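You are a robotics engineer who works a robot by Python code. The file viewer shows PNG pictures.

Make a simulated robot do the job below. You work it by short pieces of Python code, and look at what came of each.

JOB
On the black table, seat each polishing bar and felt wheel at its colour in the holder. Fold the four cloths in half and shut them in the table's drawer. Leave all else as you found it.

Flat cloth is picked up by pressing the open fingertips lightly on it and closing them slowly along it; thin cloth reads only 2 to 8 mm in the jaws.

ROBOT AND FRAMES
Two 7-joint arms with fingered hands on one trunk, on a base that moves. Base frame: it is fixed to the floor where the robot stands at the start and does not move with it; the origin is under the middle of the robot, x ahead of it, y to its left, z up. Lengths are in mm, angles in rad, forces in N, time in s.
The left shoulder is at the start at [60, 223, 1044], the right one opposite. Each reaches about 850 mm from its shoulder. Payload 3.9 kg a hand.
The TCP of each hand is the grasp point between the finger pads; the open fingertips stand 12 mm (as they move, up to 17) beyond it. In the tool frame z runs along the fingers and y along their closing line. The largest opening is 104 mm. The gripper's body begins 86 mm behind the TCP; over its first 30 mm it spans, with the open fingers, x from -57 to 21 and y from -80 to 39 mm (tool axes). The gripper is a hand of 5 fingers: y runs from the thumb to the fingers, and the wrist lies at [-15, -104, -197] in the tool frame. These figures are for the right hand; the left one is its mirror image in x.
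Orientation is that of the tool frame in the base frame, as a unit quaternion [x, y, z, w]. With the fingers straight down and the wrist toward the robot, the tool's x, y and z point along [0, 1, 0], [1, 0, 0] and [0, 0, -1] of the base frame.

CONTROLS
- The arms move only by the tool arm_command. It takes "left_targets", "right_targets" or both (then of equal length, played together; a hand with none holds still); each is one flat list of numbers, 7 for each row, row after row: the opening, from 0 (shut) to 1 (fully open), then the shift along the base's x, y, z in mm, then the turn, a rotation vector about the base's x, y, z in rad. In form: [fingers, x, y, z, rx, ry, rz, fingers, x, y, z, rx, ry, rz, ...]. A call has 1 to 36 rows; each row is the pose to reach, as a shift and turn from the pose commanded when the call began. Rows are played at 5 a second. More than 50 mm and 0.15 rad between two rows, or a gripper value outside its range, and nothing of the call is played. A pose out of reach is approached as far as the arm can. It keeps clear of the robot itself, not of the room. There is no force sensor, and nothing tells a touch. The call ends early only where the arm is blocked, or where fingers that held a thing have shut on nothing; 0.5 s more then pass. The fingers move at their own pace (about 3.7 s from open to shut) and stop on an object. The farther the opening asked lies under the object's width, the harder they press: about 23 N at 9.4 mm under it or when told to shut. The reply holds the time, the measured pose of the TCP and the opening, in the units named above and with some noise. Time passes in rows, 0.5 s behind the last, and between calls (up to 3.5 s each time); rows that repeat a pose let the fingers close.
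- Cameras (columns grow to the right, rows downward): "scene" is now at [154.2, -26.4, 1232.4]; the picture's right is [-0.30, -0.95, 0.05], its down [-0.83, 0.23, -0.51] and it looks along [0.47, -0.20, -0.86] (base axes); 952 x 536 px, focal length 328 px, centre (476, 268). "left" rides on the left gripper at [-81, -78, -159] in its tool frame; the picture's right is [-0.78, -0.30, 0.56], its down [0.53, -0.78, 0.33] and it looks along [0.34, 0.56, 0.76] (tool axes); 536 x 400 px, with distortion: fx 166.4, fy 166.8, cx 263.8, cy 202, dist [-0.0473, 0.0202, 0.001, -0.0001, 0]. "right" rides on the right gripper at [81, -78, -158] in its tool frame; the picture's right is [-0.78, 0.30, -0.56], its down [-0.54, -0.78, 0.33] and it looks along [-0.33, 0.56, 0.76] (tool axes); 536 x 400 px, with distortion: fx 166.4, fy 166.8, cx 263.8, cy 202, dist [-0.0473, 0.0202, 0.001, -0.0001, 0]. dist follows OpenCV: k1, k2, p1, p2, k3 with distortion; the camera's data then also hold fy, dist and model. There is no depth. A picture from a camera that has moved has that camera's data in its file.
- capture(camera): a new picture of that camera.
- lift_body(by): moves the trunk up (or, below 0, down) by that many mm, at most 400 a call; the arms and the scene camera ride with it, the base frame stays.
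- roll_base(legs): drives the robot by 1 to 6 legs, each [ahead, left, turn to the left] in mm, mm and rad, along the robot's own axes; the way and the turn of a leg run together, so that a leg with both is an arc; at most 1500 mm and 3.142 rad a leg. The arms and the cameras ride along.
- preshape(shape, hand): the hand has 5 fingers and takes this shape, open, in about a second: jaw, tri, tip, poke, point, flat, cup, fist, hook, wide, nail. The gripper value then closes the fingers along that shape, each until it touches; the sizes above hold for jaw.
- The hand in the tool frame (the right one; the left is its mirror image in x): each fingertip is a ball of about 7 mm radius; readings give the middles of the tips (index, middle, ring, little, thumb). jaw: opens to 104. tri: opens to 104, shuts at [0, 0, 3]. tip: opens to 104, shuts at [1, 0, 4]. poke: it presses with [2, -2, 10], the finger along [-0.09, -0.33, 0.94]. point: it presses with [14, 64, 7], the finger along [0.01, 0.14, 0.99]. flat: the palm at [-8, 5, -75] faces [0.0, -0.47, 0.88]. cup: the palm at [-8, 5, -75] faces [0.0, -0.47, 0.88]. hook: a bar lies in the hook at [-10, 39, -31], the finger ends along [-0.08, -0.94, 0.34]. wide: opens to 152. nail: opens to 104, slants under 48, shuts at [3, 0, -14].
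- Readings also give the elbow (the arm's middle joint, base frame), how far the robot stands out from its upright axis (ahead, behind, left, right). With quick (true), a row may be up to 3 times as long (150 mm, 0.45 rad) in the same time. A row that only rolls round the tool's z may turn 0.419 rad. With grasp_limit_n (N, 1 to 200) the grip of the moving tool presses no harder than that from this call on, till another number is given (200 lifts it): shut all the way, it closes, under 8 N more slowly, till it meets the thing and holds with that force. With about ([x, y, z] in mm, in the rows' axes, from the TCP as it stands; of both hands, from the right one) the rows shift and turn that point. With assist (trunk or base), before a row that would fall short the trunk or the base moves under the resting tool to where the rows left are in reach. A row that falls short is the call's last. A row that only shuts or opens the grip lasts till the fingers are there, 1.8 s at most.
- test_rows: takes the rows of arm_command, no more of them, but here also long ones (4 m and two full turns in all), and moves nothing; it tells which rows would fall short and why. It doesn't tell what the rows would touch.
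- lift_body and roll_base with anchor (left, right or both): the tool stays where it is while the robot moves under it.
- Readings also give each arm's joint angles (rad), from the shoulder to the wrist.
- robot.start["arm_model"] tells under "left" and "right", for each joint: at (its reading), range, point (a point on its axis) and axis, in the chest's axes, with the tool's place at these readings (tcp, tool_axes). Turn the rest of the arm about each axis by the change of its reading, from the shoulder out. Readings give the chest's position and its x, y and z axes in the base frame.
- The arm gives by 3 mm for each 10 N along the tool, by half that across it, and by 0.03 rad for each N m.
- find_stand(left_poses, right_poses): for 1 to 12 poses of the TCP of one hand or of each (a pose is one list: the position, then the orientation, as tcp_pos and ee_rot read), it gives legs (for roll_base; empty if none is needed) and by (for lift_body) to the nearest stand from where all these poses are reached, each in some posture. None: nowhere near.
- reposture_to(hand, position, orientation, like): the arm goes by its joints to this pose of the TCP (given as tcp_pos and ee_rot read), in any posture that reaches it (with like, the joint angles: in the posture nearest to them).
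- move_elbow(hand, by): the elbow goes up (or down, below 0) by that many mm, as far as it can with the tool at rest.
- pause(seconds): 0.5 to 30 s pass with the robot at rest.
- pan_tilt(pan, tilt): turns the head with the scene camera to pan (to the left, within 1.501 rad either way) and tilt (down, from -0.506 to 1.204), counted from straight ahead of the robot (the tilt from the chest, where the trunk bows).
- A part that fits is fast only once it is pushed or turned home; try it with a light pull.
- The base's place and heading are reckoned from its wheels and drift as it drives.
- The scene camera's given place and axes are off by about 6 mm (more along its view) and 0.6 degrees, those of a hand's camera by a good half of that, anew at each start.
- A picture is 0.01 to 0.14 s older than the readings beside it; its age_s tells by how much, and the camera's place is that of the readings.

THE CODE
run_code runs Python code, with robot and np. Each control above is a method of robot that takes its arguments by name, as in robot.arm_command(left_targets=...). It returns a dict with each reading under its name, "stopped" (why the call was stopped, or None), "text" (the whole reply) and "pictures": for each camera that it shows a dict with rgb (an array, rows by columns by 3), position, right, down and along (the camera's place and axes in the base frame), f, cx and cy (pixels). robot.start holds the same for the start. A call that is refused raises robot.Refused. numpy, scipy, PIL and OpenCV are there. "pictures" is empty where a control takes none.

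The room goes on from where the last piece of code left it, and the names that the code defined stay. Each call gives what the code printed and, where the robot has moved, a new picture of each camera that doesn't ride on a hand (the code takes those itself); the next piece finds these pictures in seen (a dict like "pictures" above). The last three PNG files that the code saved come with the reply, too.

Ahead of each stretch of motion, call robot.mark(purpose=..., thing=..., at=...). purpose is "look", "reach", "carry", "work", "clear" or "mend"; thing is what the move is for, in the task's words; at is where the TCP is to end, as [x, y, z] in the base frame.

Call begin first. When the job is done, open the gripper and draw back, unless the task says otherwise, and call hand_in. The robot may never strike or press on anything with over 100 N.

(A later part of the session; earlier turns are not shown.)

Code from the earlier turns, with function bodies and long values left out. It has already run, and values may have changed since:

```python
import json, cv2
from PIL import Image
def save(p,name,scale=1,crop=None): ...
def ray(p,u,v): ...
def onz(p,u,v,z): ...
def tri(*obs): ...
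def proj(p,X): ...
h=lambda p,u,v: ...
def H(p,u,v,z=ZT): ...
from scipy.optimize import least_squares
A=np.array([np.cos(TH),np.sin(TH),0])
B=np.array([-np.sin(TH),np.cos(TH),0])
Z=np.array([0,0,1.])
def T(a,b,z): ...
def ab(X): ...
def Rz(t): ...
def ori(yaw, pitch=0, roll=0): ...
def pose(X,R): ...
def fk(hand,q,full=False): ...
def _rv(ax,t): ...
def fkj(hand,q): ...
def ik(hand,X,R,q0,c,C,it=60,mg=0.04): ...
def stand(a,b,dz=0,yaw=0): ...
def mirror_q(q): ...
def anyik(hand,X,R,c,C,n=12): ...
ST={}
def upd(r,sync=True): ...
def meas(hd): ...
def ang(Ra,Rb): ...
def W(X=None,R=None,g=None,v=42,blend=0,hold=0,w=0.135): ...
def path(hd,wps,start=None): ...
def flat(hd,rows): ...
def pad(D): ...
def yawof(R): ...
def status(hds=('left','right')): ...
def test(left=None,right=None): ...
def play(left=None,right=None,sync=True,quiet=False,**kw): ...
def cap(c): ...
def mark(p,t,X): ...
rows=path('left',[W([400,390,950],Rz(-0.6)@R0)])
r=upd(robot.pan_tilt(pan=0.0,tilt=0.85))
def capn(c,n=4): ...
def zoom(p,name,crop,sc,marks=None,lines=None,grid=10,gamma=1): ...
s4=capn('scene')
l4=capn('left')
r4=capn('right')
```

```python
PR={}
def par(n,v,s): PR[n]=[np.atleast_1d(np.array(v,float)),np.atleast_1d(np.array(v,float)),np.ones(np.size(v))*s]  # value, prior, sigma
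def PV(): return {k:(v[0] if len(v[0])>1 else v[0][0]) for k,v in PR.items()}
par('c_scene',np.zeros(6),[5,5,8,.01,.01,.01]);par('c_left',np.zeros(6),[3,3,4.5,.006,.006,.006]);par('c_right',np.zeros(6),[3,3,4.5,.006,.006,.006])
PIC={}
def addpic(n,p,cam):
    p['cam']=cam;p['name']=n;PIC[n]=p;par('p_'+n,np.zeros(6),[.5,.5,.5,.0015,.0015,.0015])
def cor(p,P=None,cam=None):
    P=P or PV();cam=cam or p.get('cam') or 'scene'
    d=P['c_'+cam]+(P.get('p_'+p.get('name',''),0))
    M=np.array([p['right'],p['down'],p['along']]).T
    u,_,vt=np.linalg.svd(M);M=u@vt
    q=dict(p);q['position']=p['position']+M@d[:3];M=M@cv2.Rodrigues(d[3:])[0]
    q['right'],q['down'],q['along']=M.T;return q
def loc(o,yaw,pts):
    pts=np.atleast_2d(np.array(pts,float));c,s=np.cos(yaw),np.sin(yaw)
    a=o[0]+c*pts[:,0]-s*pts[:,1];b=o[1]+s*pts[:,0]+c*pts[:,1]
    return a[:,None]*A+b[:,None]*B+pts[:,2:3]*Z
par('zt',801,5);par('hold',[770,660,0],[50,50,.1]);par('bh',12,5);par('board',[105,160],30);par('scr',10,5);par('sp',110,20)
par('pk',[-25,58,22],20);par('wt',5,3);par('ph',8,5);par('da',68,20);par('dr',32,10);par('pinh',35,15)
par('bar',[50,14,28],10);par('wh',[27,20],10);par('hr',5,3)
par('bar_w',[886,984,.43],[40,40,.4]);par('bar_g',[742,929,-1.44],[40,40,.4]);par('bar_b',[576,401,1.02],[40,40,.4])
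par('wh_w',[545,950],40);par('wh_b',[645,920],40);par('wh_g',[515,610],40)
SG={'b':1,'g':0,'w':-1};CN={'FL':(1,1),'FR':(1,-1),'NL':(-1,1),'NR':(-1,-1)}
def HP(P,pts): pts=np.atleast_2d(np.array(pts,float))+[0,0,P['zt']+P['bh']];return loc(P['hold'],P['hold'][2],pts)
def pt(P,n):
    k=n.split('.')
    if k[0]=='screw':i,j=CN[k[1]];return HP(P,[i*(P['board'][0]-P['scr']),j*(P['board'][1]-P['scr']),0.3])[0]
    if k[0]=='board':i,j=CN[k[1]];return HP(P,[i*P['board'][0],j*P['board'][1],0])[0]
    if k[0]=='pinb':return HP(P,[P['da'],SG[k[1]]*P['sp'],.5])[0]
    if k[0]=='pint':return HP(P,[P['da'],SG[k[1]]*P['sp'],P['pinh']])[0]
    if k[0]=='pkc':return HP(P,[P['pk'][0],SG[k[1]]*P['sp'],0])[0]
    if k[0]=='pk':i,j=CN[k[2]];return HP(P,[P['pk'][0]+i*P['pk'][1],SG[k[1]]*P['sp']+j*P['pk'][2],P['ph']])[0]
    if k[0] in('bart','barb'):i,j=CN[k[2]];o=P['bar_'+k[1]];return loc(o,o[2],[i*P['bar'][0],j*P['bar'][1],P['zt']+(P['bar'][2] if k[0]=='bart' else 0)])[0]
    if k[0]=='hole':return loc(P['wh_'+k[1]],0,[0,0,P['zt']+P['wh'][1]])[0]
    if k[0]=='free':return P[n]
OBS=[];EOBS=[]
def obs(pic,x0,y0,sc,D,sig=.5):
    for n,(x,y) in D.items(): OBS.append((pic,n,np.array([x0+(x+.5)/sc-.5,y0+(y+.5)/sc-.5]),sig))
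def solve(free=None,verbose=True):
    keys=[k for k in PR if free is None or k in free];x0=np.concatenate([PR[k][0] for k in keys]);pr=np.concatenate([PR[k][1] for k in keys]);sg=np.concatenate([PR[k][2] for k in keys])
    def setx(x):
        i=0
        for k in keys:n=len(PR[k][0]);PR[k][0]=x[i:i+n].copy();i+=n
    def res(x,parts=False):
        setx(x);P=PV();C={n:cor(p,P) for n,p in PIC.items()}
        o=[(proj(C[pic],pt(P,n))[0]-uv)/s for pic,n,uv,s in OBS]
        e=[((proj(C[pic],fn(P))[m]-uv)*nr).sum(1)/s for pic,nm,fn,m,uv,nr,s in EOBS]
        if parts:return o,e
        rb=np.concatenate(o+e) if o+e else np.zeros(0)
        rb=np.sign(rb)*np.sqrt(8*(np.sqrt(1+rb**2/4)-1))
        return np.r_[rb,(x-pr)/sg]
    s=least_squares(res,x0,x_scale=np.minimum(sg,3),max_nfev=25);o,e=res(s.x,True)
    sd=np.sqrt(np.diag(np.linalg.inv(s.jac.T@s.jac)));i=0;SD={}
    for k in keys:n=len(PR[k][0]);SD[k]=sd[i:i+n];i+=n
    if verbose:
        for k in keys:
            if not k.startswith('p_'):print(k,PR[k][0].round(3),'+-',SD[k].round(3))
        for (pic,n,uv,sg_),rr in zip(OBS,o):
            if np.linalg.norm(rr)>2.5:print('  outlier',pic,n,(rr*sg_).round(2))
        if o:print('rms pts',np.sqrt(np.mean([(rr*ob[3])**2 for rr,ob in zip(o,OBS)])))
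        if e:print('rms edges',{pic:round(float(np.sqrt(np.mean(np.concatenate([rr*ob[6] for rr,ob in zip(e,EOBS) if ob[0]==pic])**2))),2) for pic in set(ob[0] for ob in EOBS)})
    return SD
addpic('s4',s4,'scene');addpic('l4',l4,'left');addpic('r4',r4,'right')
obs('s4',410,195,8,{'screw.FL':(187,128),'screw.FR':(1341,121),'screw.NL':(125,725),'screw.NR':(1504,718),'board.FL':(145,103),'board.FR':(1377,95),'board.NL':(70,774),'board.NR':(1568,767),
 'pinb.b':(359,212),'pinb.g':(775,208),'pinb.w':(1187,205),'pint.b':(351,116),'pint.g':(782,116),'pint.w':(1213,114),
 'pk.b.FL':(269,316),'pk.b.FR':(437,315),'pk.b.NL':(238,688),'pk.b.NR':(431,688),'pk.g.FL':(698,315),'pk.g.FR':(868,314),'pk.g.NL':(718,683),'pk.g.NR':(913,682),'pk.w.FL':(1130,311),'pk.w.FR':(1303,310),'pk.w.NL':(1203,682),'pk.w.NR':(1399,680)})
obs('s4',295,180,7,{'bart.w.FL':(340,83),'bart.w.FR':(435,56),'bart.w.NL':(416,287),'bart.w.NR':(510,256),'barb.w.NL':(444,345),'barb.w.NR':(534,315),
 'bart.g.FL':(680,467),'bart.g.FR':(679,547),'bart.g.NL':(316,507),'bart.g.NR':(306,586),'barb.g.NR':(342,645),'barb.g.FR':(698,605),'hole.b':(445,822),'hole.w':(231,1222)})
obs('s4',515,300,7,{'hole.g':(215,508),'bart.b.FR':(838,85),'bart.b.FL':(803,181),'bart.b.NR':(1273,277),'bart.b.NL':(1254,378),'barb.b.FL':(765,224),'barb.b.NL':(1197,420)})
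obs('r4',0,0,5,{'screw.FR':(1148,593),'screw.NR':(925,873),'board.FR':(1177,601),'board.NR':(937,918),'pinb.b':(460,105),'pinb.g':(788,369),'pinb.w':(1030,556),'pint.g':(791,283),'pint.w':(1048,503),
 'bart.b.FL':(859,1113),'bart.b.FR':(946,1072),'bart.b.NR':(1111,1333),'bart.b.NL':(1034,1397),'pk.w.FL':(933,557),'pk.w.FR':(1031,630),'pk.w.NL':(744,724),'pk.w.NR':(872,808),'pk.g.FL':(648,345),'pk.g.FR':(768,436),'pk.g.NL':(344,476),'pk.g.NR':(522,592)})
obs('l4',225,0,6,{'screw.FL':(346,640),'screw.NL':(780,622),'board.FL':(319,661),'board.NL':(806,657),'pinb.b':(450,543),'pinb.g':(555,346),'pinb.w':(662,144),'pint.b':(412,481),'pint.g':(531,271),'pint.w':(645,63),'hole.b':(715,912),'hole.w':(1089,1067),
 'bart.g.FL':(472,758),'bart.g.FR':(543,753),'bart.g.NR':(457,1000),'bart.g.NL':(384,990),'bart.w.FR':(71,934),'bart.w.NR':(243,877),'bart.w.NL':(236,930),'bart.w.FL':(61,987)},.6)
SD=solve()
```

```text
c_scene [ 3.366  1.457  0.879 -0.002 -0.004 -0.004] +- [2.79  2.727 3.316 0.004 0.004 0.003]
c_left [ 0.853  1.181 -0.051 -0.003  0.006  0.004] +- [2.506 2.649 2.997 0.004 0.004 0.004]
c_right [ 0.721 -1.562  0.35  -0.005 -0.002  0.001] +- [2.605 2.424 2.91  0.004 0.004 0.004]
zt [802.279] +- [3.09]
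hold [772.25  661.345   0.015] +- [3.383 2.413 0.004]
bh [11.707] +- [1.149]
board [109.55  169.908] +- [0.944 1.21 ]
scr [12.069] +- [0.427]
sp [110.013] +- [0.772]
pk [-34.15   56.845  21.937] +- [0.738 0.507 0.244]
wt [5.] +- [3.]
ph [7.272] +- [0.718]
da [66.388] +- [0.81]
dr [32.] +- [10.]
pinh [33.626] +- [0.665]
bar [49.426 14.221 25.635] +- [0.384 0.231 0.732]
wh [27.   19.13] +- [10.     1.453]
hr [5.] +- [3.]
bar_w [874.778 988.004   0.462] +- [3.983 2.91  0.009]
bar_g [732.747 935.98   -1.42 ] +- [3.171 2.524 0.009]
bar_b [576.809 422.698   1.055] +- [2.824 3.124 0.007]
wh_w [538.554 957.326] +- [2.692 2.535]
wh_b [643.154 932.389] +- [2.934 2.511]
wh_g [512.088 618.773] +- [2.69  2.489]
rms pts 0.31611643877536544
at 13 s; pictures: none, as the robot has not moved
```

```python
from scipy.ndimage import map_coordinates, gaussian_filter1d
def circ(c,r,n=40): t=np.arange(n)*2*np.pi/n;return np.array(c)+r*np.stack([np.cos(t),np.sin(t),0*t],1)
def seg(X0,X1,n=10,e=.12): t=np.linspace(e,1-e,n)[:,None];return X0*(1-t)+X1*t
def find_edges(p,fn,closed,rad=2.5,minc=18,P=None):
    P=P or PV();c=cor(p,P);X=fn(P);uv=proj(c,X)
    tg=(np.roll(uv,-1,0)-np.roll(uv,1,0)) if closed else np.gradient(uv,axis=0)
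    nr=np.stack([tg[:,1],-tg[:,0]],1);nr/=np.linalg.norm(nr,axis=1)[:,None]+1e-9
    s=np.arange(-rad-1.5,rad+1.51,.25);pp=uv[:,None]+s[None,:,None]*nr[:,None]
    Hh,Ww=p['rgb'].shape[:2];im=p['rgb'].astype(float)
    pf=np.stack([map_coordinates(im[...,k],[pp[...,1],pp[...,0]],order=1,mode='nearest') for k in range(3)],-1)
    g=np.linalg.norm(gaussian_filter1d(pf,2.5,axis=1,order=1),axis=2)*4
    ok=(uv[:,0]>5)&(uv[:,0]<Ww-5)&(uv[:,1]>5)&(uv[:,1]<Hh-5)&(((X-c['position'])@c['along'])>40)
    off=np.zeros(len(uv));cols=np.zeros((len(uv),6))
    for i in range(len(uv)):
        gi=g[i]*np.exp(-.5*(s/(rad*1.2))**2);j=6+np.argmax(gi[6:-6])
        while 0<j<len(s)-1 and max(g[i,j-1],g[i,j+1])>g[i,j]: j+=1 if g[i,j+1]>g[i,j-1] else -1
        if j<6 or j>len(s)-7 or g[i,j]<minc*.4: ok[i]=False;continue
        d=g[i,j-1]-2*g[i,j]+g[i,j+1];off[i]=s[j]+(.25*.5*(g[i,j-1]-g[i,j+1])/d if d<0 else 0)
        cols[i]=np.r_[pf[i,j-6],pf[i,j+6]]
    return ok,uv+off[:,None]*nr,nr,cols
def addedge(pic,nm,fn,closed=False,rad=2.5,sig=.7,tol=60,keep=None):
    ok,uv,nr,cols=find_edges(PIC[pic],fn,closed,rad)
    if keep is not None: ok&=keep(uv,cols)
    if ok.sum()<3:return 0
    med=np.median(cols[ok],0);ok&=np.linalg.norm(cols-med,axis=1)<tol
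    if ok.sum()<3:return 0
    EOBS[:]=[e for e in EOBS if not(e[0]==pic and e[1]==nm)]
    EOBS.append((pic,nm,fn,np.where(ok)[0],uv[ok],nr[ok],sig));return int(ok.sum())
def curves(pic,things):
    P=PV();o=cor(PIC[pic],P)['position'];out=[]
    SIDES=[('FL','FR',(1,0)),('NL','NR',(-1,0)),('FL','NL',(0,1)),('FR','NR',(0,-1))]
    for t in things:
        k=t.split('.')
        if k[0]=='disc': out.append((t,lambda P,c=k[1]:circ(pt(P,'pinb.'+c),P['dr']),True))
        if k[0]=='wheel':
            out.append((t,lambda P,c=k[1]:circ(pt(P,'hole.'+c),P['wh'][0]),True));out.append((t+'.h',lambda P,c=k[1]:circ(pt(P,'hole.'+c),P['hr'],12),True))
        if k[0]=='bar':
            for a_,b_,nn in SIDES: out.append((t+a_+b_,lambda P,c=k[1],a_=a_,b_=b_,nn=nn:seg(pt(P,f'bart.{c}.{a_}'),pt(P,f'bart.{c}.{b_}'),4 if nn[0] else 10,.25 if nn[0] else .1),False))
        if k[0]=='board':
            for a_,b_,nn in SIDES: out.append((t+a_+b_,lambda P,a_=a_,b_=b_:seg(pt(P,f'board.{a_}'),pt(P,f'board.{b_}'),16,.04),False))
        if k[0]=='pocket':
            for a_,b_,nn in SIDES:
                for inner in(0,1):
                    def fn(P,c=k[1],a_=a_,b_=b_,nn=nn,inner=inner,top=True):
                        L,Wd=P['pk'][1]-inner*P['wt'],P['pk'][2]-inner*P['wt']
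                        e=HP(P,[[P['pk'][0]+CN[q][0]*L,SG[c]*P['sp']+CN[q][1]*Wd,P['ph']] for q in(a_,b_)])
                        return seg(e[0],e[1],4 if nn[0] else 10,.28 if nn[0] else .12)
                    nw=(nn[0]*A+nn[1]*B)*(-1 if inner else 1)
                    if (o-fn(P).mean(0))@nw<0: out.append((t+a_+b_+str(inner),fn,False))
    return out
def autoedges(pic,things,rad=2.5,sig=.7):
    return {nm:addedge(pic,nm,fn,cl,rad,sig) for nm,fn,cl in curves(pic,things)}
def overlay(pic,things,name,crop,sc,extra=()):
    P=PV();c=cor(PIC[pic],P);L=[proj(c,np.vstack([fn(P),fn(P)[:1]]) if cl else fn(P)) for nm,fn,cl in curves(pic,things)]+[proj(c,e) for e in extra]
    im=zoom(PIC[pic],None,crop,sc,lines=L)
    for e in EOBS:
        if e[0]==pic:
            for uv in e[4]: cv2.circle(im,tuple(int(round(x)) for x in (uv-np.maximum(crop[:2],0)+.5)*sc-.5),2,(255,0,255),-1)
    if name:Image.fromarray(im).save(name)
    return im
HOLD=['board']+[f'{t}.{c}' for t in('disc','pocket') for c in'bgw']
ALL=HOLD+[f'{t}.{c}' for t in('wheel','bar') for c in'bgw']
for it in range(2):
    autoedges('s4',ALL,2);autoedges('l4',HOLD+['wheel.w','wheel.b','bar.g','bar.w'],2);autoedges('r4',HOLD+['bar.b','wheel.g'],2)
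    SD=solve(verbose=it==1)
overlay('s4',ALL,'a.png',(300,180,710,400),4);overlay('r4',ALL,'b.png',(0,0,250,290),4);overlay('l4',ALL,'c.png',(225,0,445,210),5);
```

```text
c_scene [ 4.003  1.645  1.771 -0.001 -0.005 -0.004] +- [2.442 2.264 3.192 0.003 0.003 0.003]
c_left [-1.199  0.303 -1.535 -0.004  0.01   0.002] +- [2.381 2.599 2.833 0.003 0.003 0.003]
c_right [-0.829  0.136  2.256  0.003 -0.001  0.004] +- [2.54  2.361 2.831 0.003 0.003 0.003]
zt [803.039] +- [2.981]
hold [772.504 661.692   0.014] +- [3.133 2.346 0.004]
bh [11.986] +- [0.81]
board [109.262 169.525] +- [0.776 1.096]
scr [12.002] +- [0.336]
sp [109.939] +- [0.705]
pk [-35.22   55.759  22.294] +- [0.42  0.437 0.203]
wt [5.781] +- [0.26]
ph [6.194] +- [0.314]
da [65.762] +- [0.519]
dr [33.989] +- [0.246]
pinh [34.182] +- [0.542]
bar [49.346 14.472 25.359] +- [0.345 0.149 0.65 ]
wh [27.746 19.775] +- [0.196 0.846]
hr [4.507] +- [0.15]
bar_w [875.807 988.203   0.463] +- [3.655 2.788 0.008]
bar_g [733.813 935.818  -1.422] +- [2.959 2.413 0.007]
bar_b [577.571 423.595   1.055] +- [2.729 3.029 0.006]
wh_w [538.858 956.336] +- [2.529 2.326]
wh_b [643.385 931.728] +- [2.689 2.305]
wh_g [512.469 619.055] +- [2.469 2.28 ]
  outlier s4 pk.b.FL [-0.88  1.22]
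  outlier r4 pint.w [ 0.84 -1.24]
  outlier r4 pk.w.FL [-0.81  1.  ]
  outlier r4 pk.w.FR [-0.74  1.03]
  outlier r4 pk.g.FR [0.13 1.31]
  outlier r4 pk.g.NL [-1.27 -0.53]
rms pts 0.4722043785860331
rms edges {'s4': 0.31, 'l4': 0.37, 'r4': 0.39}
at 13 s; pictures: a.png, b.png, c.png
```

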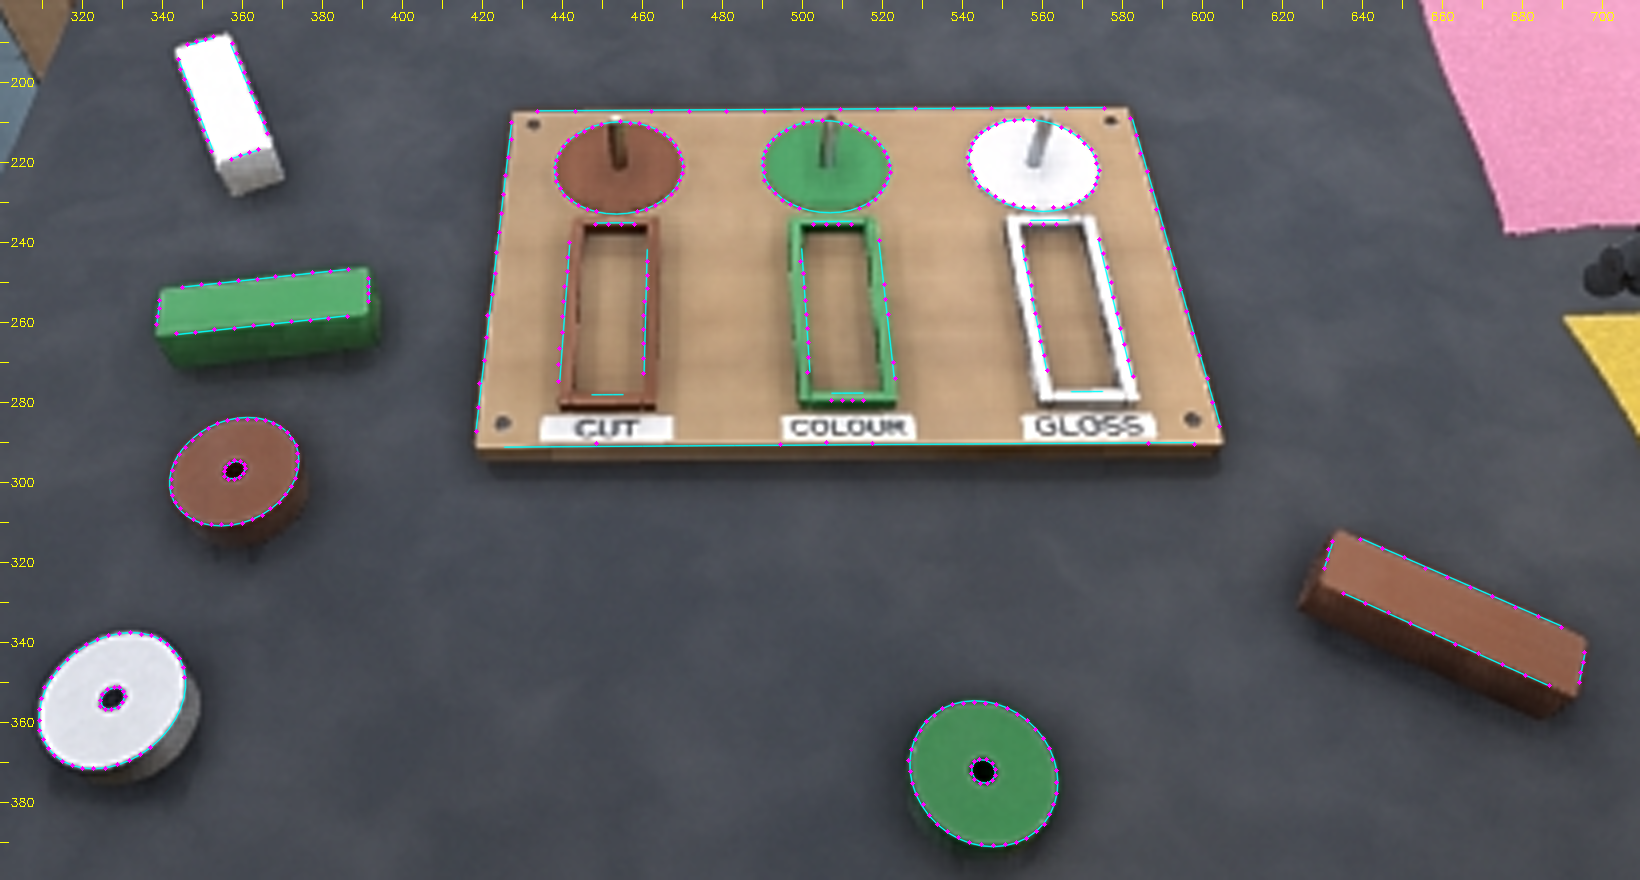

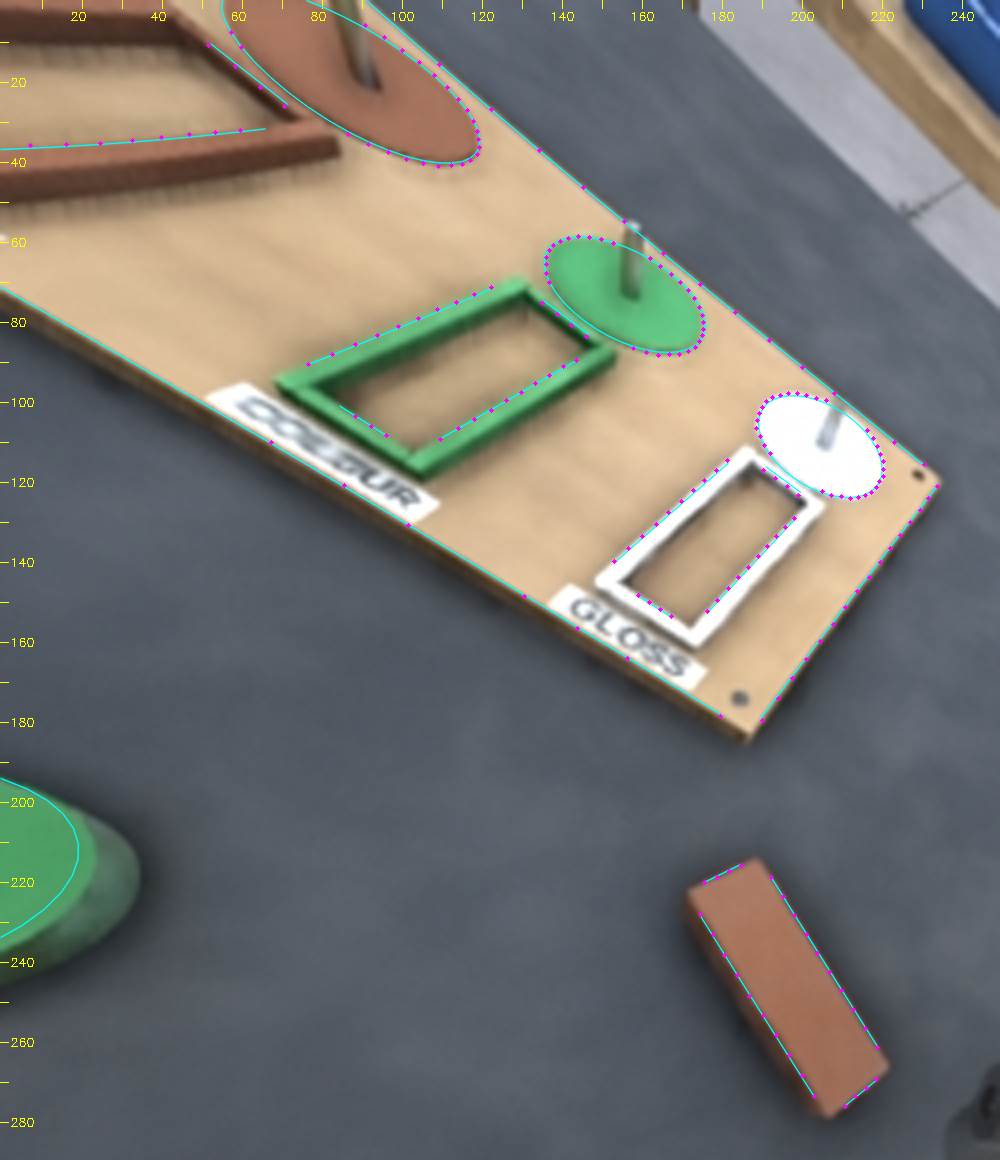

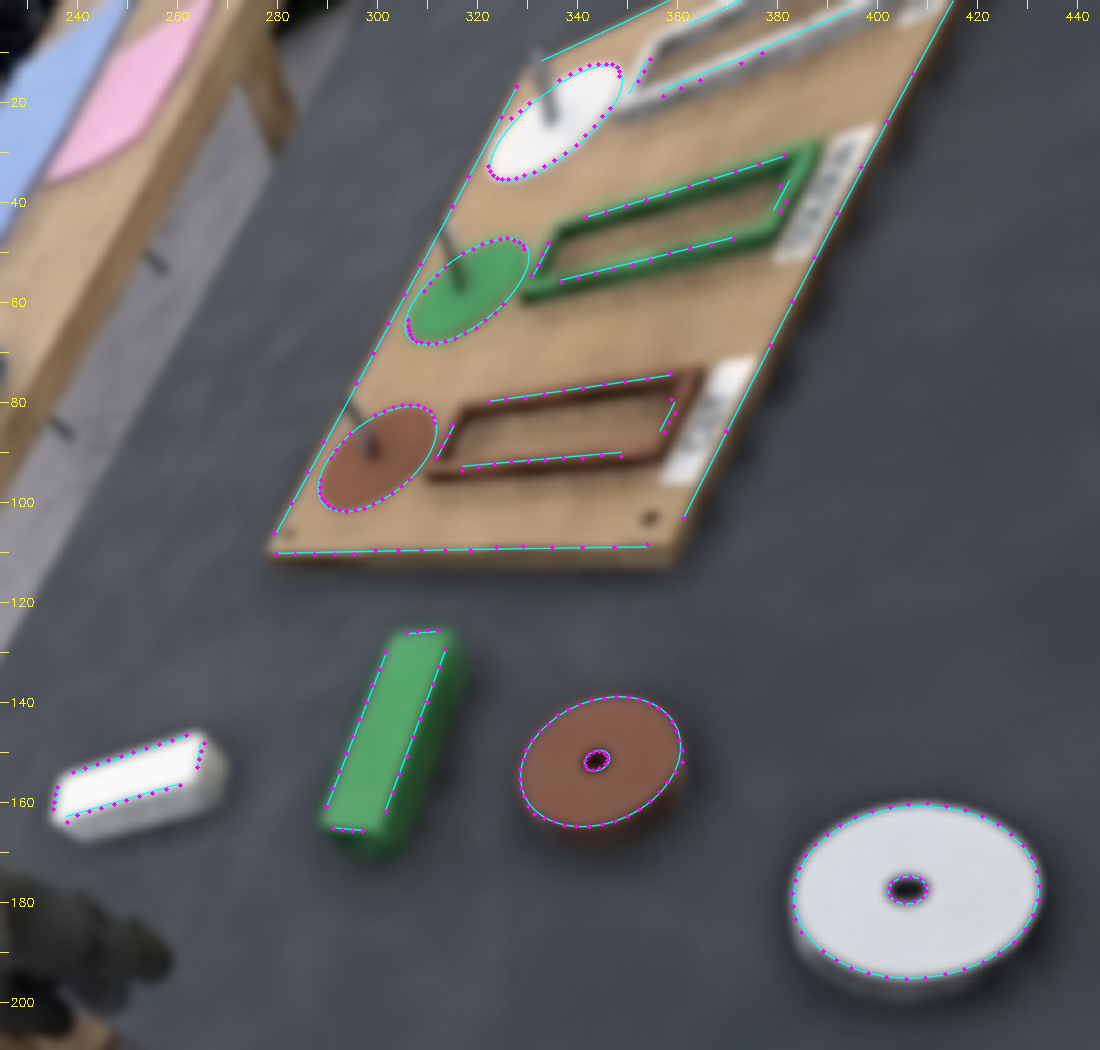

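```python
_curves=curves
def curves(pic,things): return [c for c in _curves(pic,things) if not(c[0].startswith('pocket') and ('FLFR' in c[0] or 'NLNR' in c[0]))]
EOBS[:]=[e for e in EOBS if not(e[1].startswith('pocket') and ('FLFR' in e[1] or 'NLNR' in e[1]))]
print(autoedges('r4',['wheel.g'],4))
SD=solve();P=PV()
bb=P['bar_b'];yb=bb[2]-np.pi/2;zt=P['zt']
pk=pt(P,'pkc.b');print(ab(pk))
rows=path('right',[W(T(bb[0],bb[1],880),ori(yb),.55),W(T(bb[0],bb[1],zt+20)),W(T(bb[0],bb[1],890),blend=30),W(pk+Z*75,ori(np.pi/2+P['hold'][2])),W(pk+Z*20)])
test(right=rows)
```

```text
{'wheel.g': 6, 'wheel.g.h': 0}
c_scene [ 6.129  2.225  1.896 -0.001 -0.008 -0.004] +- [2.372 2.255 3.189 0.003 0.003 0.003]
c_left [-0.946  0.738 -1.622 -0.004  0.01   0.003] +- [2.383 2.599 2.831 0.003 0.003 0.003]
c_right [-0.782 -0.715  1.644 -0.001 -0.002  0.003] +- [2.541 2.353 2.823 0.003 0.003 0.003]
zt [802.7] +- [2.983]
hold [771.784 661.56    0.014] +- [3.118 2.346 0.004]
bh [11.772] +- [0.809]
board [109.118 169.406] +- [0.771 1.093]
scr [11.997] +- [0.335]
sp [109.817] +- [0.702]
pk [-33.303  56.867  22.477] +- [0.471 0.472 0.214]
wt [6.244] +- [0.298]
ph [6.267] +- [0.321]
da [65.665] +- [0.515]
dr [33.957] +- [0.245]
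pinh [34.247] +- [0.541]
bar [49.365 14.478 25.385] +- [0.345 0.149 0.651]
wh [27.834 18.917] +- [0.195 0.797]
hr [4.518] +- [0.15]
bar_w [875.051 988.184   0.464] +- [3.639 2.784 0.008]
bar_g [733.072 935.652  -1.422] +- [2.95  2.41  0.007]
bar_b [577.004 423.586   1.055] +- [2.725 3.031 0.006]
wh_w [538.296 956.193] +- [2.529 2.325]
wh_b [643.076 931.549] +- [2.689 2.303]
wh_g [512.234 618.077] +- [2.471 2.267]
  outlier r4 pint.w [ 0.8  -1.22]
  outlier r4 pk.g.FR [1.29 0.79]
rms pts 0.3851782439863513
rms edges {'s4': 0.24, 'l4': 0.35, 'r4': 0.34}
[737.  770.9 814.5]
26 rows: right hand would fall short: row 3, 4, 5, 7, 8, 9 (row 3: joint 4 at its end (1 is at the shoulder); short by 17.0 mm and 0.122 rad; another posture of the arm reaches the last pose; with assist the robot looks for a place from which the rows are in reach)
right fingertips at the last pose, as now bent (base frame): [[862.0, 691.0, 832.0], [879.0, 690.0, 831.0], [896.0, 687.0, 835.0], [910.0, 683.0, 854.0], [849.0, 575.0, 833.0]]
at 13 s; pictures: scene
```

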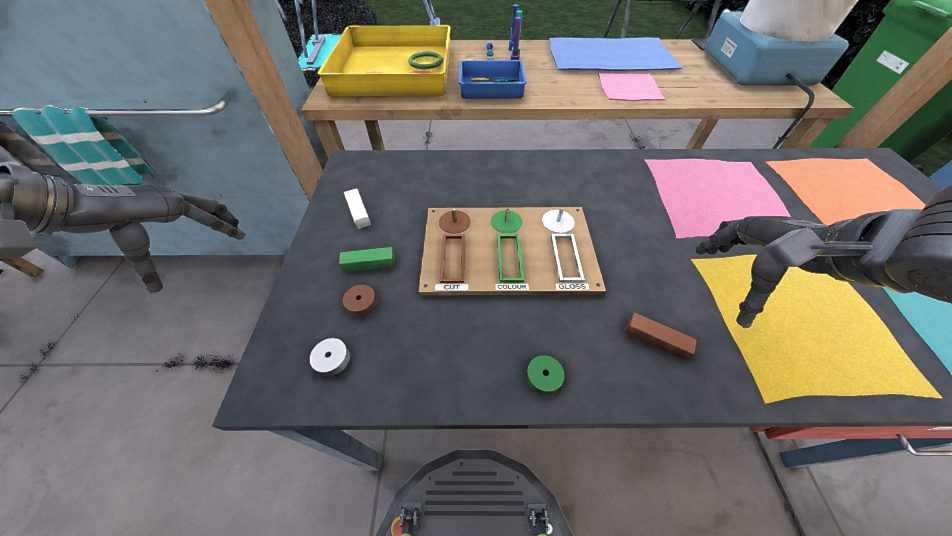

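```python
def chest(): return np.array(ST['chest position']),np.array(ST['chest axes']).T
def simq(hd,rows,q=None):
    c,C=chest();q=np.array(ST[hd+'_joint angles']) if q is None else q;out=[]
    for X,R,g in rows:
        q,e,pts=ik(hd,X,R,q,c,C);out.append((q.copy(),e,pts))
    return out
for yw,yp in((1.0,0.8),(1.3,0.8),(1.5,1.0)):
    w=P['wh_g'];pn=pt(P,'pinb.g')
    rows=path('right',[W(T(w[0],w[1],870),ori(yw),.75),W(T(w[0],w[1],zt+16)),W(T(w[0],w[1],890),blend=30),W(pn+Z*75,ori(yp)),W(pn+Z*16)])
    o=simq('right',rows);print(yw,max(x[1] for x in o),o[9][0],o[-1][0])
    print(robot.test_rows(right_targets=flat('right',rows))['text'])
```

```text
1.0 35.65866187033128 [ 0.462  0.871 -0.739  2.45   0.892 -1.274  0.156] [ 1.07   0.341 -0.839  1.303  0.975 -1.202 -0.146]
right hand would fall short: row 3, 4, 5, 6, 7, 8, 9, 10, 11, 12 (row 3: joint 4 at its end (1 is at the shoulder); short by 23.0 mm and 0.087 rad; another posture of the arm reaches the last pose; with assist the robot looks for a place from which the rows are in reach)
right fingertips at the last pose, as now bent (base frame): [[983.0, 548.0, 828.0], [993.0, 535.0, 827.0], [1003.0, 521.0, 831.0], [1010.0, 508.0, 850.0], [891.0, 475.0, 829.0]]
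1.3 15.441120693801615 [ 0.597  0.84  -0.614  2.463  1.245 -1.418 -0.092] [ 1.037  0.311 -0.766  1.303  0.926 -1.241 -0.176]
right hand would fall short: row 5, 6, 7, 8 (row 5: joint 4 at its end (1 is at the shoulder); short by 19.0 mm and 0.087 rad; another posture of the arm reaches the last pose; with assist the robot looks for a place from which the rows are in reach)
right fingertips at the last pose, as now bent (base frame): [[983.0, 548.0, 828.0], [993.0, 535.0, 827.0], [1003.0, 521.0, 831.0], [1010.0, 508.0, 850.0], [891.0, 475.0, 829.0]]
1.5 6.0168891025981655 [ 0.553  0.996 -0.497  2.46   1.361 -1.345 -0.141] [ 1.077  0.303 -0.772  1.206  1.086 -1.254 -0.439]
every row is in reach
right fingertips at the last pose, as now bent (base frame): [[974.0, 556.0, 828.0], [987.0, 545.0, 827.0], [1000.0, 534.0, 831.0], [1009.0, 522.0, 850.0], [899.0, 466.0, 829.0]]
at 13 s; pictures: scene
```

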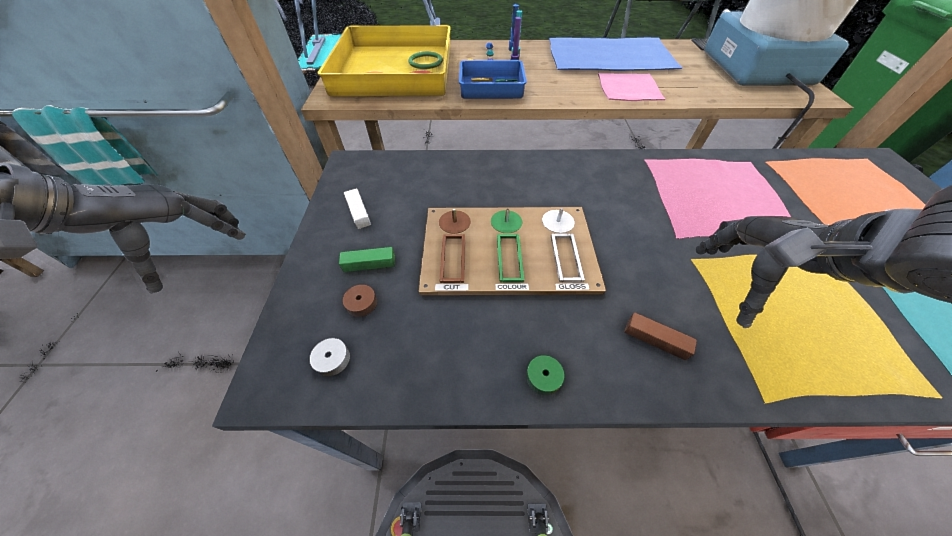

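```python
w=P['wh_g']
mark("reach","green felt wheel",T(w[0],w[1],zt+15))
r=upd(robot.preshape(shape='tri',hand='right'));print(r['right_fingertips'],r['right_finger_gap'])
rows=path('right',[W(T(w[0]+15,w[1]-60,905),ori(1.35),.8,blend=50),W(T(w[0],w[1],865),ori(1.65))])
if 'every row' in test(right=rows):
    play(right=rows);print(ST['right_fingertips'])
    r5=capn('right');addpic('r5',r5,'right')
    overlay('r5',ALL,'a.png',(0,0,536,400),3)
```

```text
[[8.0, 58.1, 3.2], [-8.8, 59.1, 4.1], [-24.8, -7.3, -50.5], [-37.0, -7.8, -55.3], [0.1, -58.8, 1.7]] 102.2
13 rows: every row is in reach
right fingertips at the last pose, as now bent (base frame): [[608.0, 580.0, 862.0], [626.0, 579.0, 861.0], [635.0, 511.0, 915.0], [647.0, 509.0, 921.0], [606.0, 463.0, 863.0]]
right: abz [513.  618.6 865.3] yaw 1.653 zaxis [ 0.002 -0.002 -1.   ] gap 84.2 q [0.681, 0.827, -0.677, 2.365, 1.459, -1.445, -0.445] elbow [408.7 270.9 937. ] t 17.6
   meas-cmd [0.8 0.6 0.3] 0.004
[[9.7, 49.0, 3.6], [-9.6, 48.8, 4.1], [-24.6, -7.0, -54.9], [-36.0, -8.1, -62.0], [-0.6, -49.9, 3.7]]
at 18 s; pictures: scene, a.png
```

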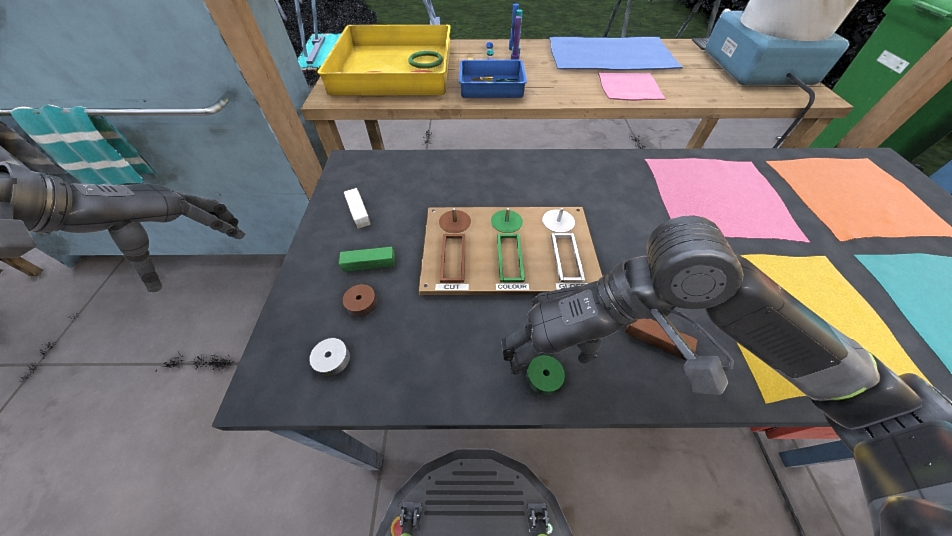

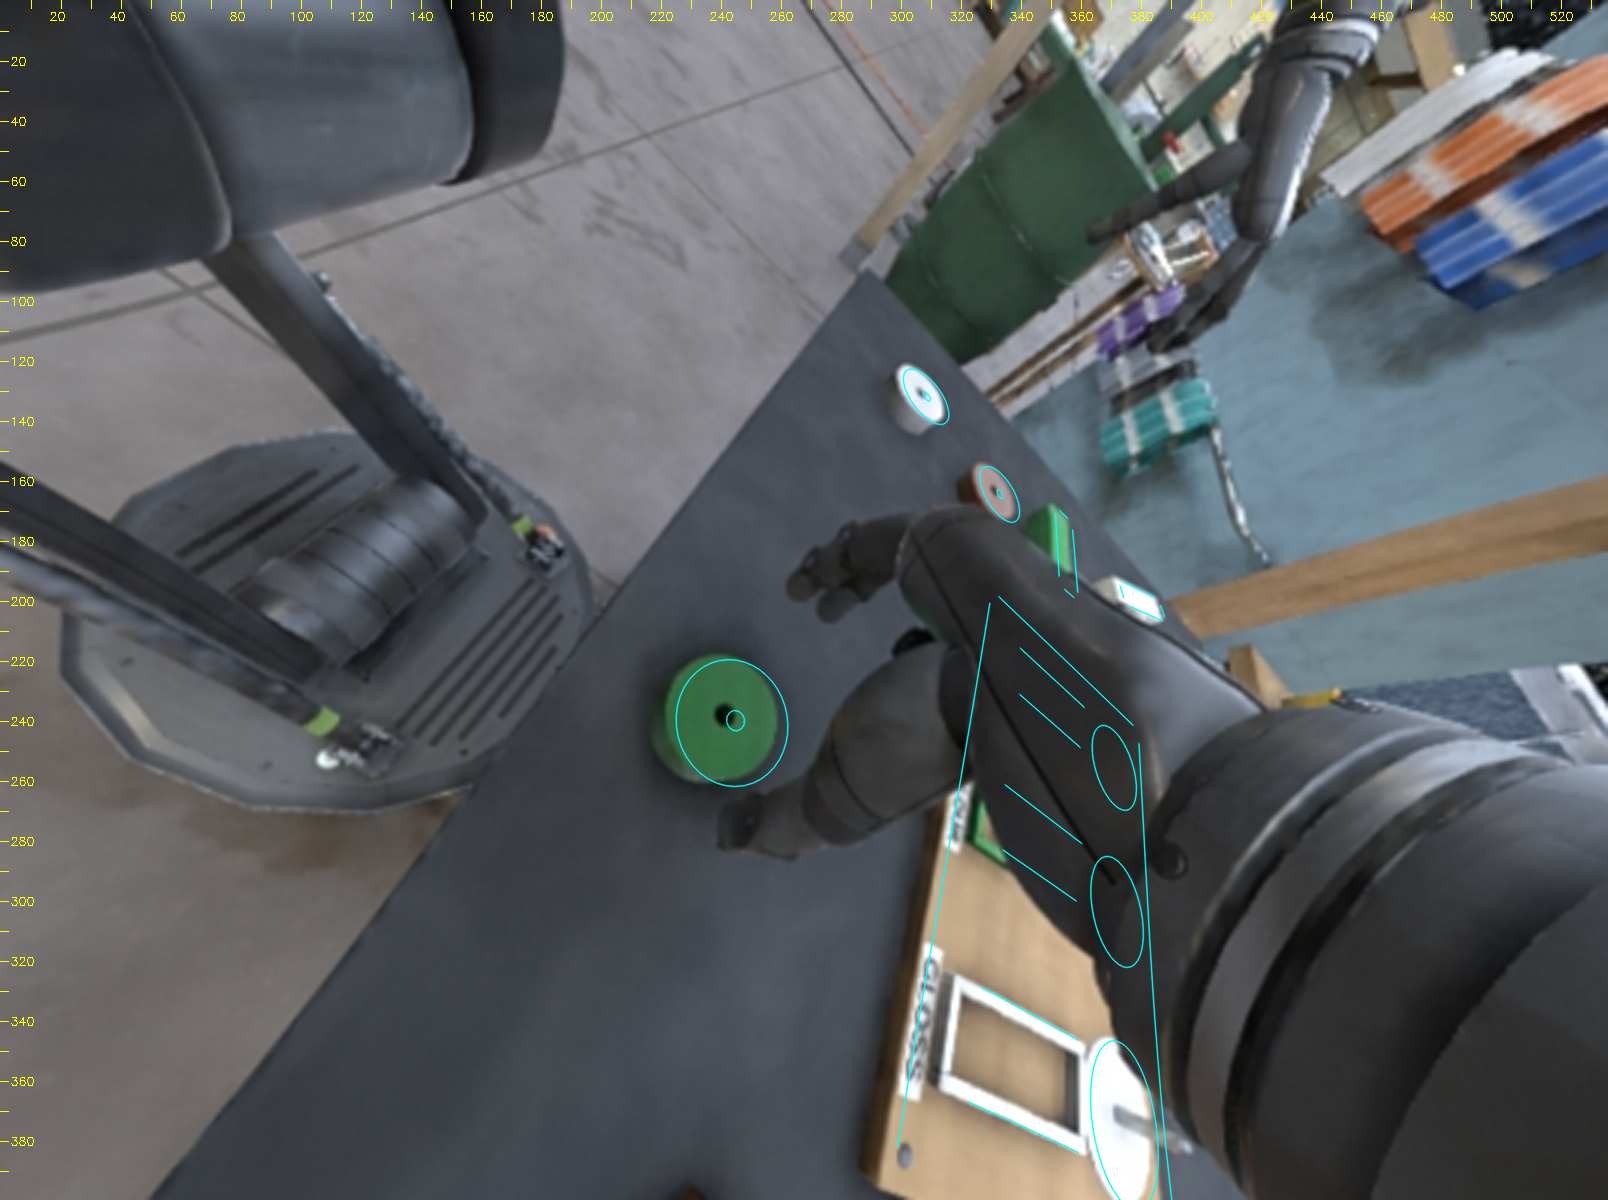

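```python
HM={}
m=np.zeros((400,536),np.uint8);cv2.fillPoly(m,[np.array([(298,172),(325,168),(360,195),(420,235),(470,238),(536,250),(536,400),(395,400),(390,365),(368,340),(365,320),(335,290),(322,260),(275,282),(266,266),(275,235),(298,212)])],1)
HM['right']=cv2.dilate(m,np.ones((7,7),np.uint8));HM['left']=np.roll(HM['right'][:,::-1],-8,1);HM['left'][:,-8:]=0
def autoedges(pic,things,rad=2.5,sig=.7,keep=None):
    cam=PIC[pic]['cam']
    def kp(uv,cols):
        k=np.ones(len(uv),bool)
        if cam in HM:
            u=np.clip(uv[:,0].round().astype(int),0,535);v=np.clip(uv[:,1].round().astype(int),0,399);k&=HM[cam][v,u]==0
        return k&keep(uv,cols) if keep else k
    return {nm:addedge(pic,nm,fn,cl,rad,sig,keep=kp) for nm,fn,cl in curves(pic,things)}
obs('r5',0,0,3,{'hole.g':(725,715),'hole.w':(921,393),'hole.b':(994,490),'screw.NR':(904,1156),'pk.w.NL':(958,972),'pk.w.NR':(941,1088),'pinb.w':(1120,1113)},.6)
solve(verbose=False)
for it in range(2):
    print(autoedges('r5',['wheel.g','wheel.w','wheel.b','pocket.w','disc.w','board'],2));autoedges('r4',['wheel.g'],3);SD=solve(verbose=it==1)
overlay('r5',ALL,'a.png',(200,100,420,400),4);overlay('r4',ALL,'b.png',(0,0,250,290),4);
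```

```text
{'wheel.g': 39, 'wheel.g.h': 12, 'wheel.w': 34, 'wheel.w.h': 12, 'wheel.b': 24, 'wheel.b.h': 12, 'pocket.wFLNL0': 10, 'pocket.wFRNR0': 10, 'disc.w': 12, 'boardFLFR': 0, 'boardNLNR': 5, 'boardFLNL': 0, 'boardFRNR': 0}
{'wheel.g': 39, 'wheel.g.h': 12, 'wheel.w': 34, 'wheel.w.h': 12, 'wheel.b': 24, 'wheel.b.h': 12, 'pocket.wFLNL0': 10, 'pocket.wFRNR0': 10, 'disc.w': 11, 'boardFLFR': 0, 'boardNLNR': 5, 'boardFLNL': 0, 'boardFRNR': 0}
c_scene [ 7.12   4.077 -1.019  0.    -0.007 -0.003] +- [1.596 1.808 2.342 0.002 0.003 0.003]
c_left [-0.271  1.662 -2.944 -0.002  0.01   0.003] +- [2.287 2.43  2.387 0.003 0.003 0.003]
c_right [ 0.907  1.828  0.297 -0.002  0.     0.003] +- [1.334 0.982 1.789 0.002 0.002 0.003]
zt [801.987] +- [2.555]
hold [771.121 659.598   0.013] +- [1.718 1.412 0.003]
bh [11.869] +- [0.79]
board [109.718 170.223] +- [0.557 0.764]
scr [11.948] +- [0.3]
sp [110.346] +- [0.493]
pk [-33.404  57.085  22.639] +- [0.438 0.377 0.162]
wt [6.337] +- [0.268]
ph [6.323] +- [0.293]
da [66.031] +- [0.403]
dr [34.129] +- [0.185]
pinh [34.423] +- [0.516]
bar [49.618 14.56  25.467] +- [0.256 0.132 0.647]
wh [27.904 18.635] +- [0.143 0.757]
hr [4.65] +- [0.13]
bar_w [875.255 987.678   0.462] +- [2.67  2.644 0.007]
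bar_g [732.442 935.029  -1.423] +- [2.052 2.225 0.007]
bar_b [575.036 420.763   1.054] +- [0.837 0.798 0.005]
wh_w [536.842 955.916] +- [1.709 2.132]
wh_b [642.092 931.01 ] +- [1.807 2.1  ]
wh_g [510.287 616.16 ] +- [0.798 0.838]
  outlier r4 pint.w [ 0.79 -1.2 ]
  outlier r4 pk.g.FR [1.32 0.83]
rms pts 0.3980552869905526
rms edges {'s4': 0.23, 'r5': 0.27, 'l4': 0.37, 'r4': 0.34}
at 18 s; pictures: a.png, b.png
```

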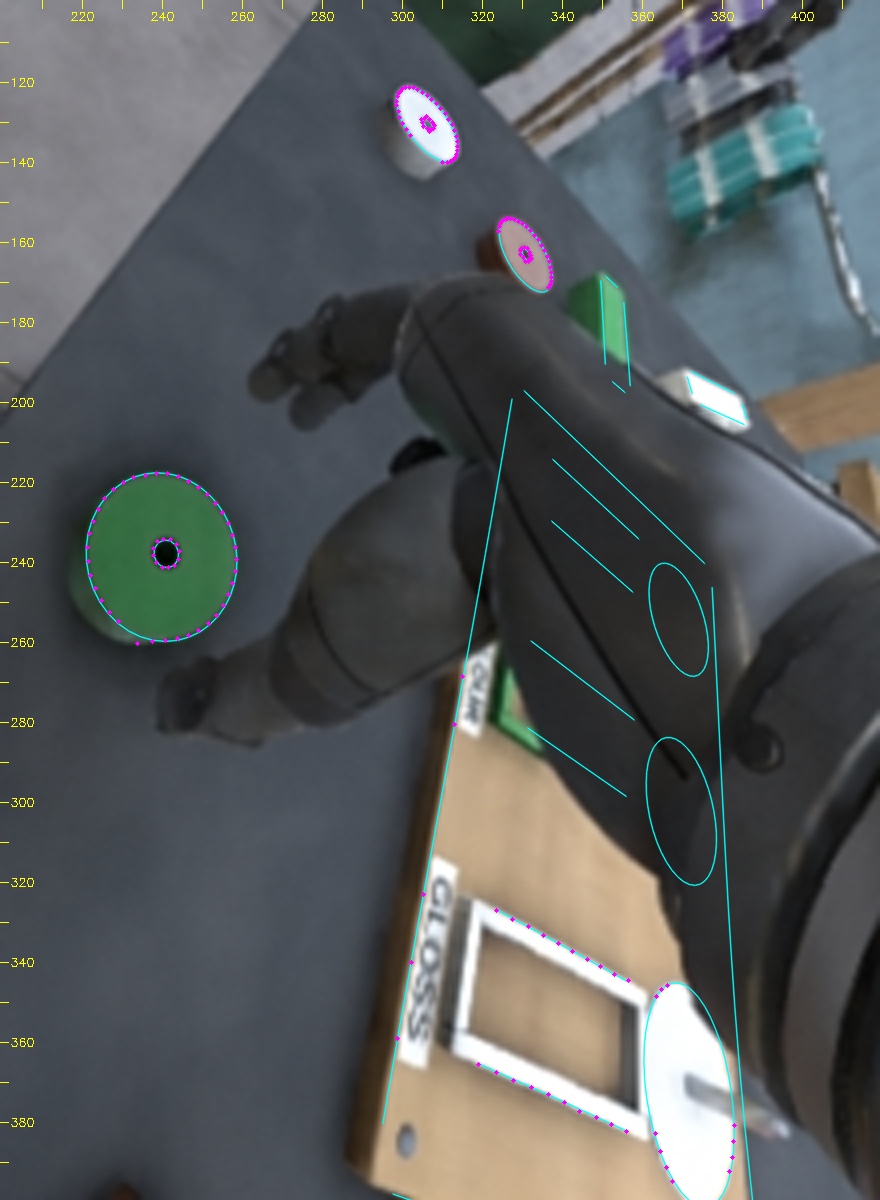

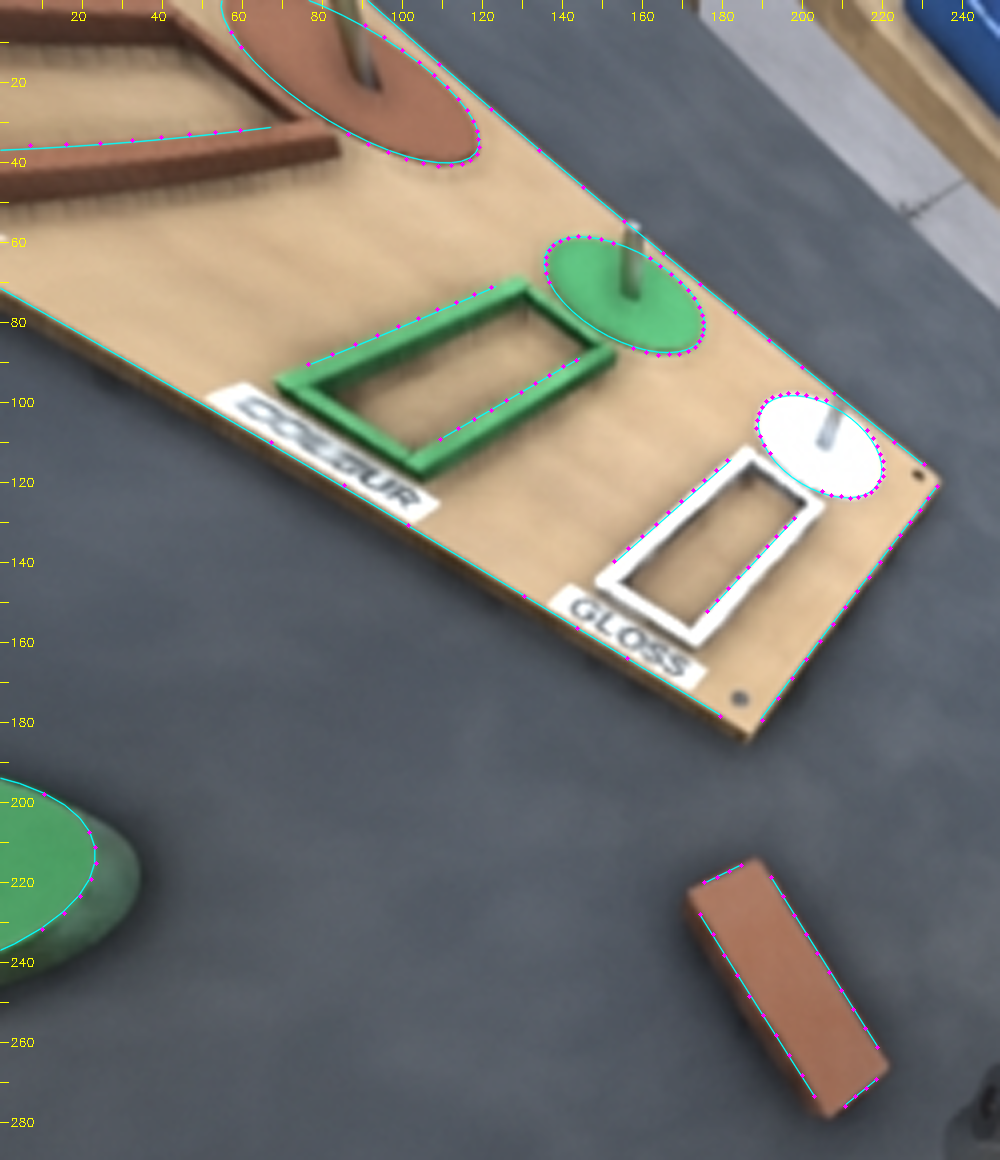

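```python
def tool2w(p,pts): X,R=p['tcp'];return np.atleast_2d(pts)@R.T+X
print(proj(cor(r5),tool2w(r5,np.array(ST['right_fingertips'])[[0,1,4]])))
P=PV();w=P['wh_g'];zt=P['zt']
X=T(w[0],w[1],zt+14.5)-0.7*ori(1.65)[:,1]
rows=path('right',[W(X+Z*12,ori(1.65),.72,v=25),W(X,v=12),W(g=0.35,hold=1)])
play(right=rows,grasp_limit_n=15);print(ST['right_fingertips'])
r6=capn('right');addpic('r6',r6,'right')
overlay('r6',['wheel.g'],'a.png',(200,160,340,300),7);
```

```text
[[265.488 195.027]
 [276.346 203.122]
 [245.022 275.275]]
right: abz [510.2 614.5 816.9] yaw 1.653 zaxis [ 0.002 -0.002 -1.   ] gap 42.5 q [0.555, 0.857, -0.719, 2.325, 1.358, -1.349, -0.555] elbow [381.4 264.2 927. ] t 20.3
   meas-cmd [-0.2 -1.   0.4] 0.004
[[9.5, 28.1, 3.8], [-9.1, 26.7, 4.2], [-25.3, -7.7, -62.5], [-36.2, -8.3, -67.4], [-0.4, -30.2, 3.1]]
at 20 s; pictures: scene, a.png
```

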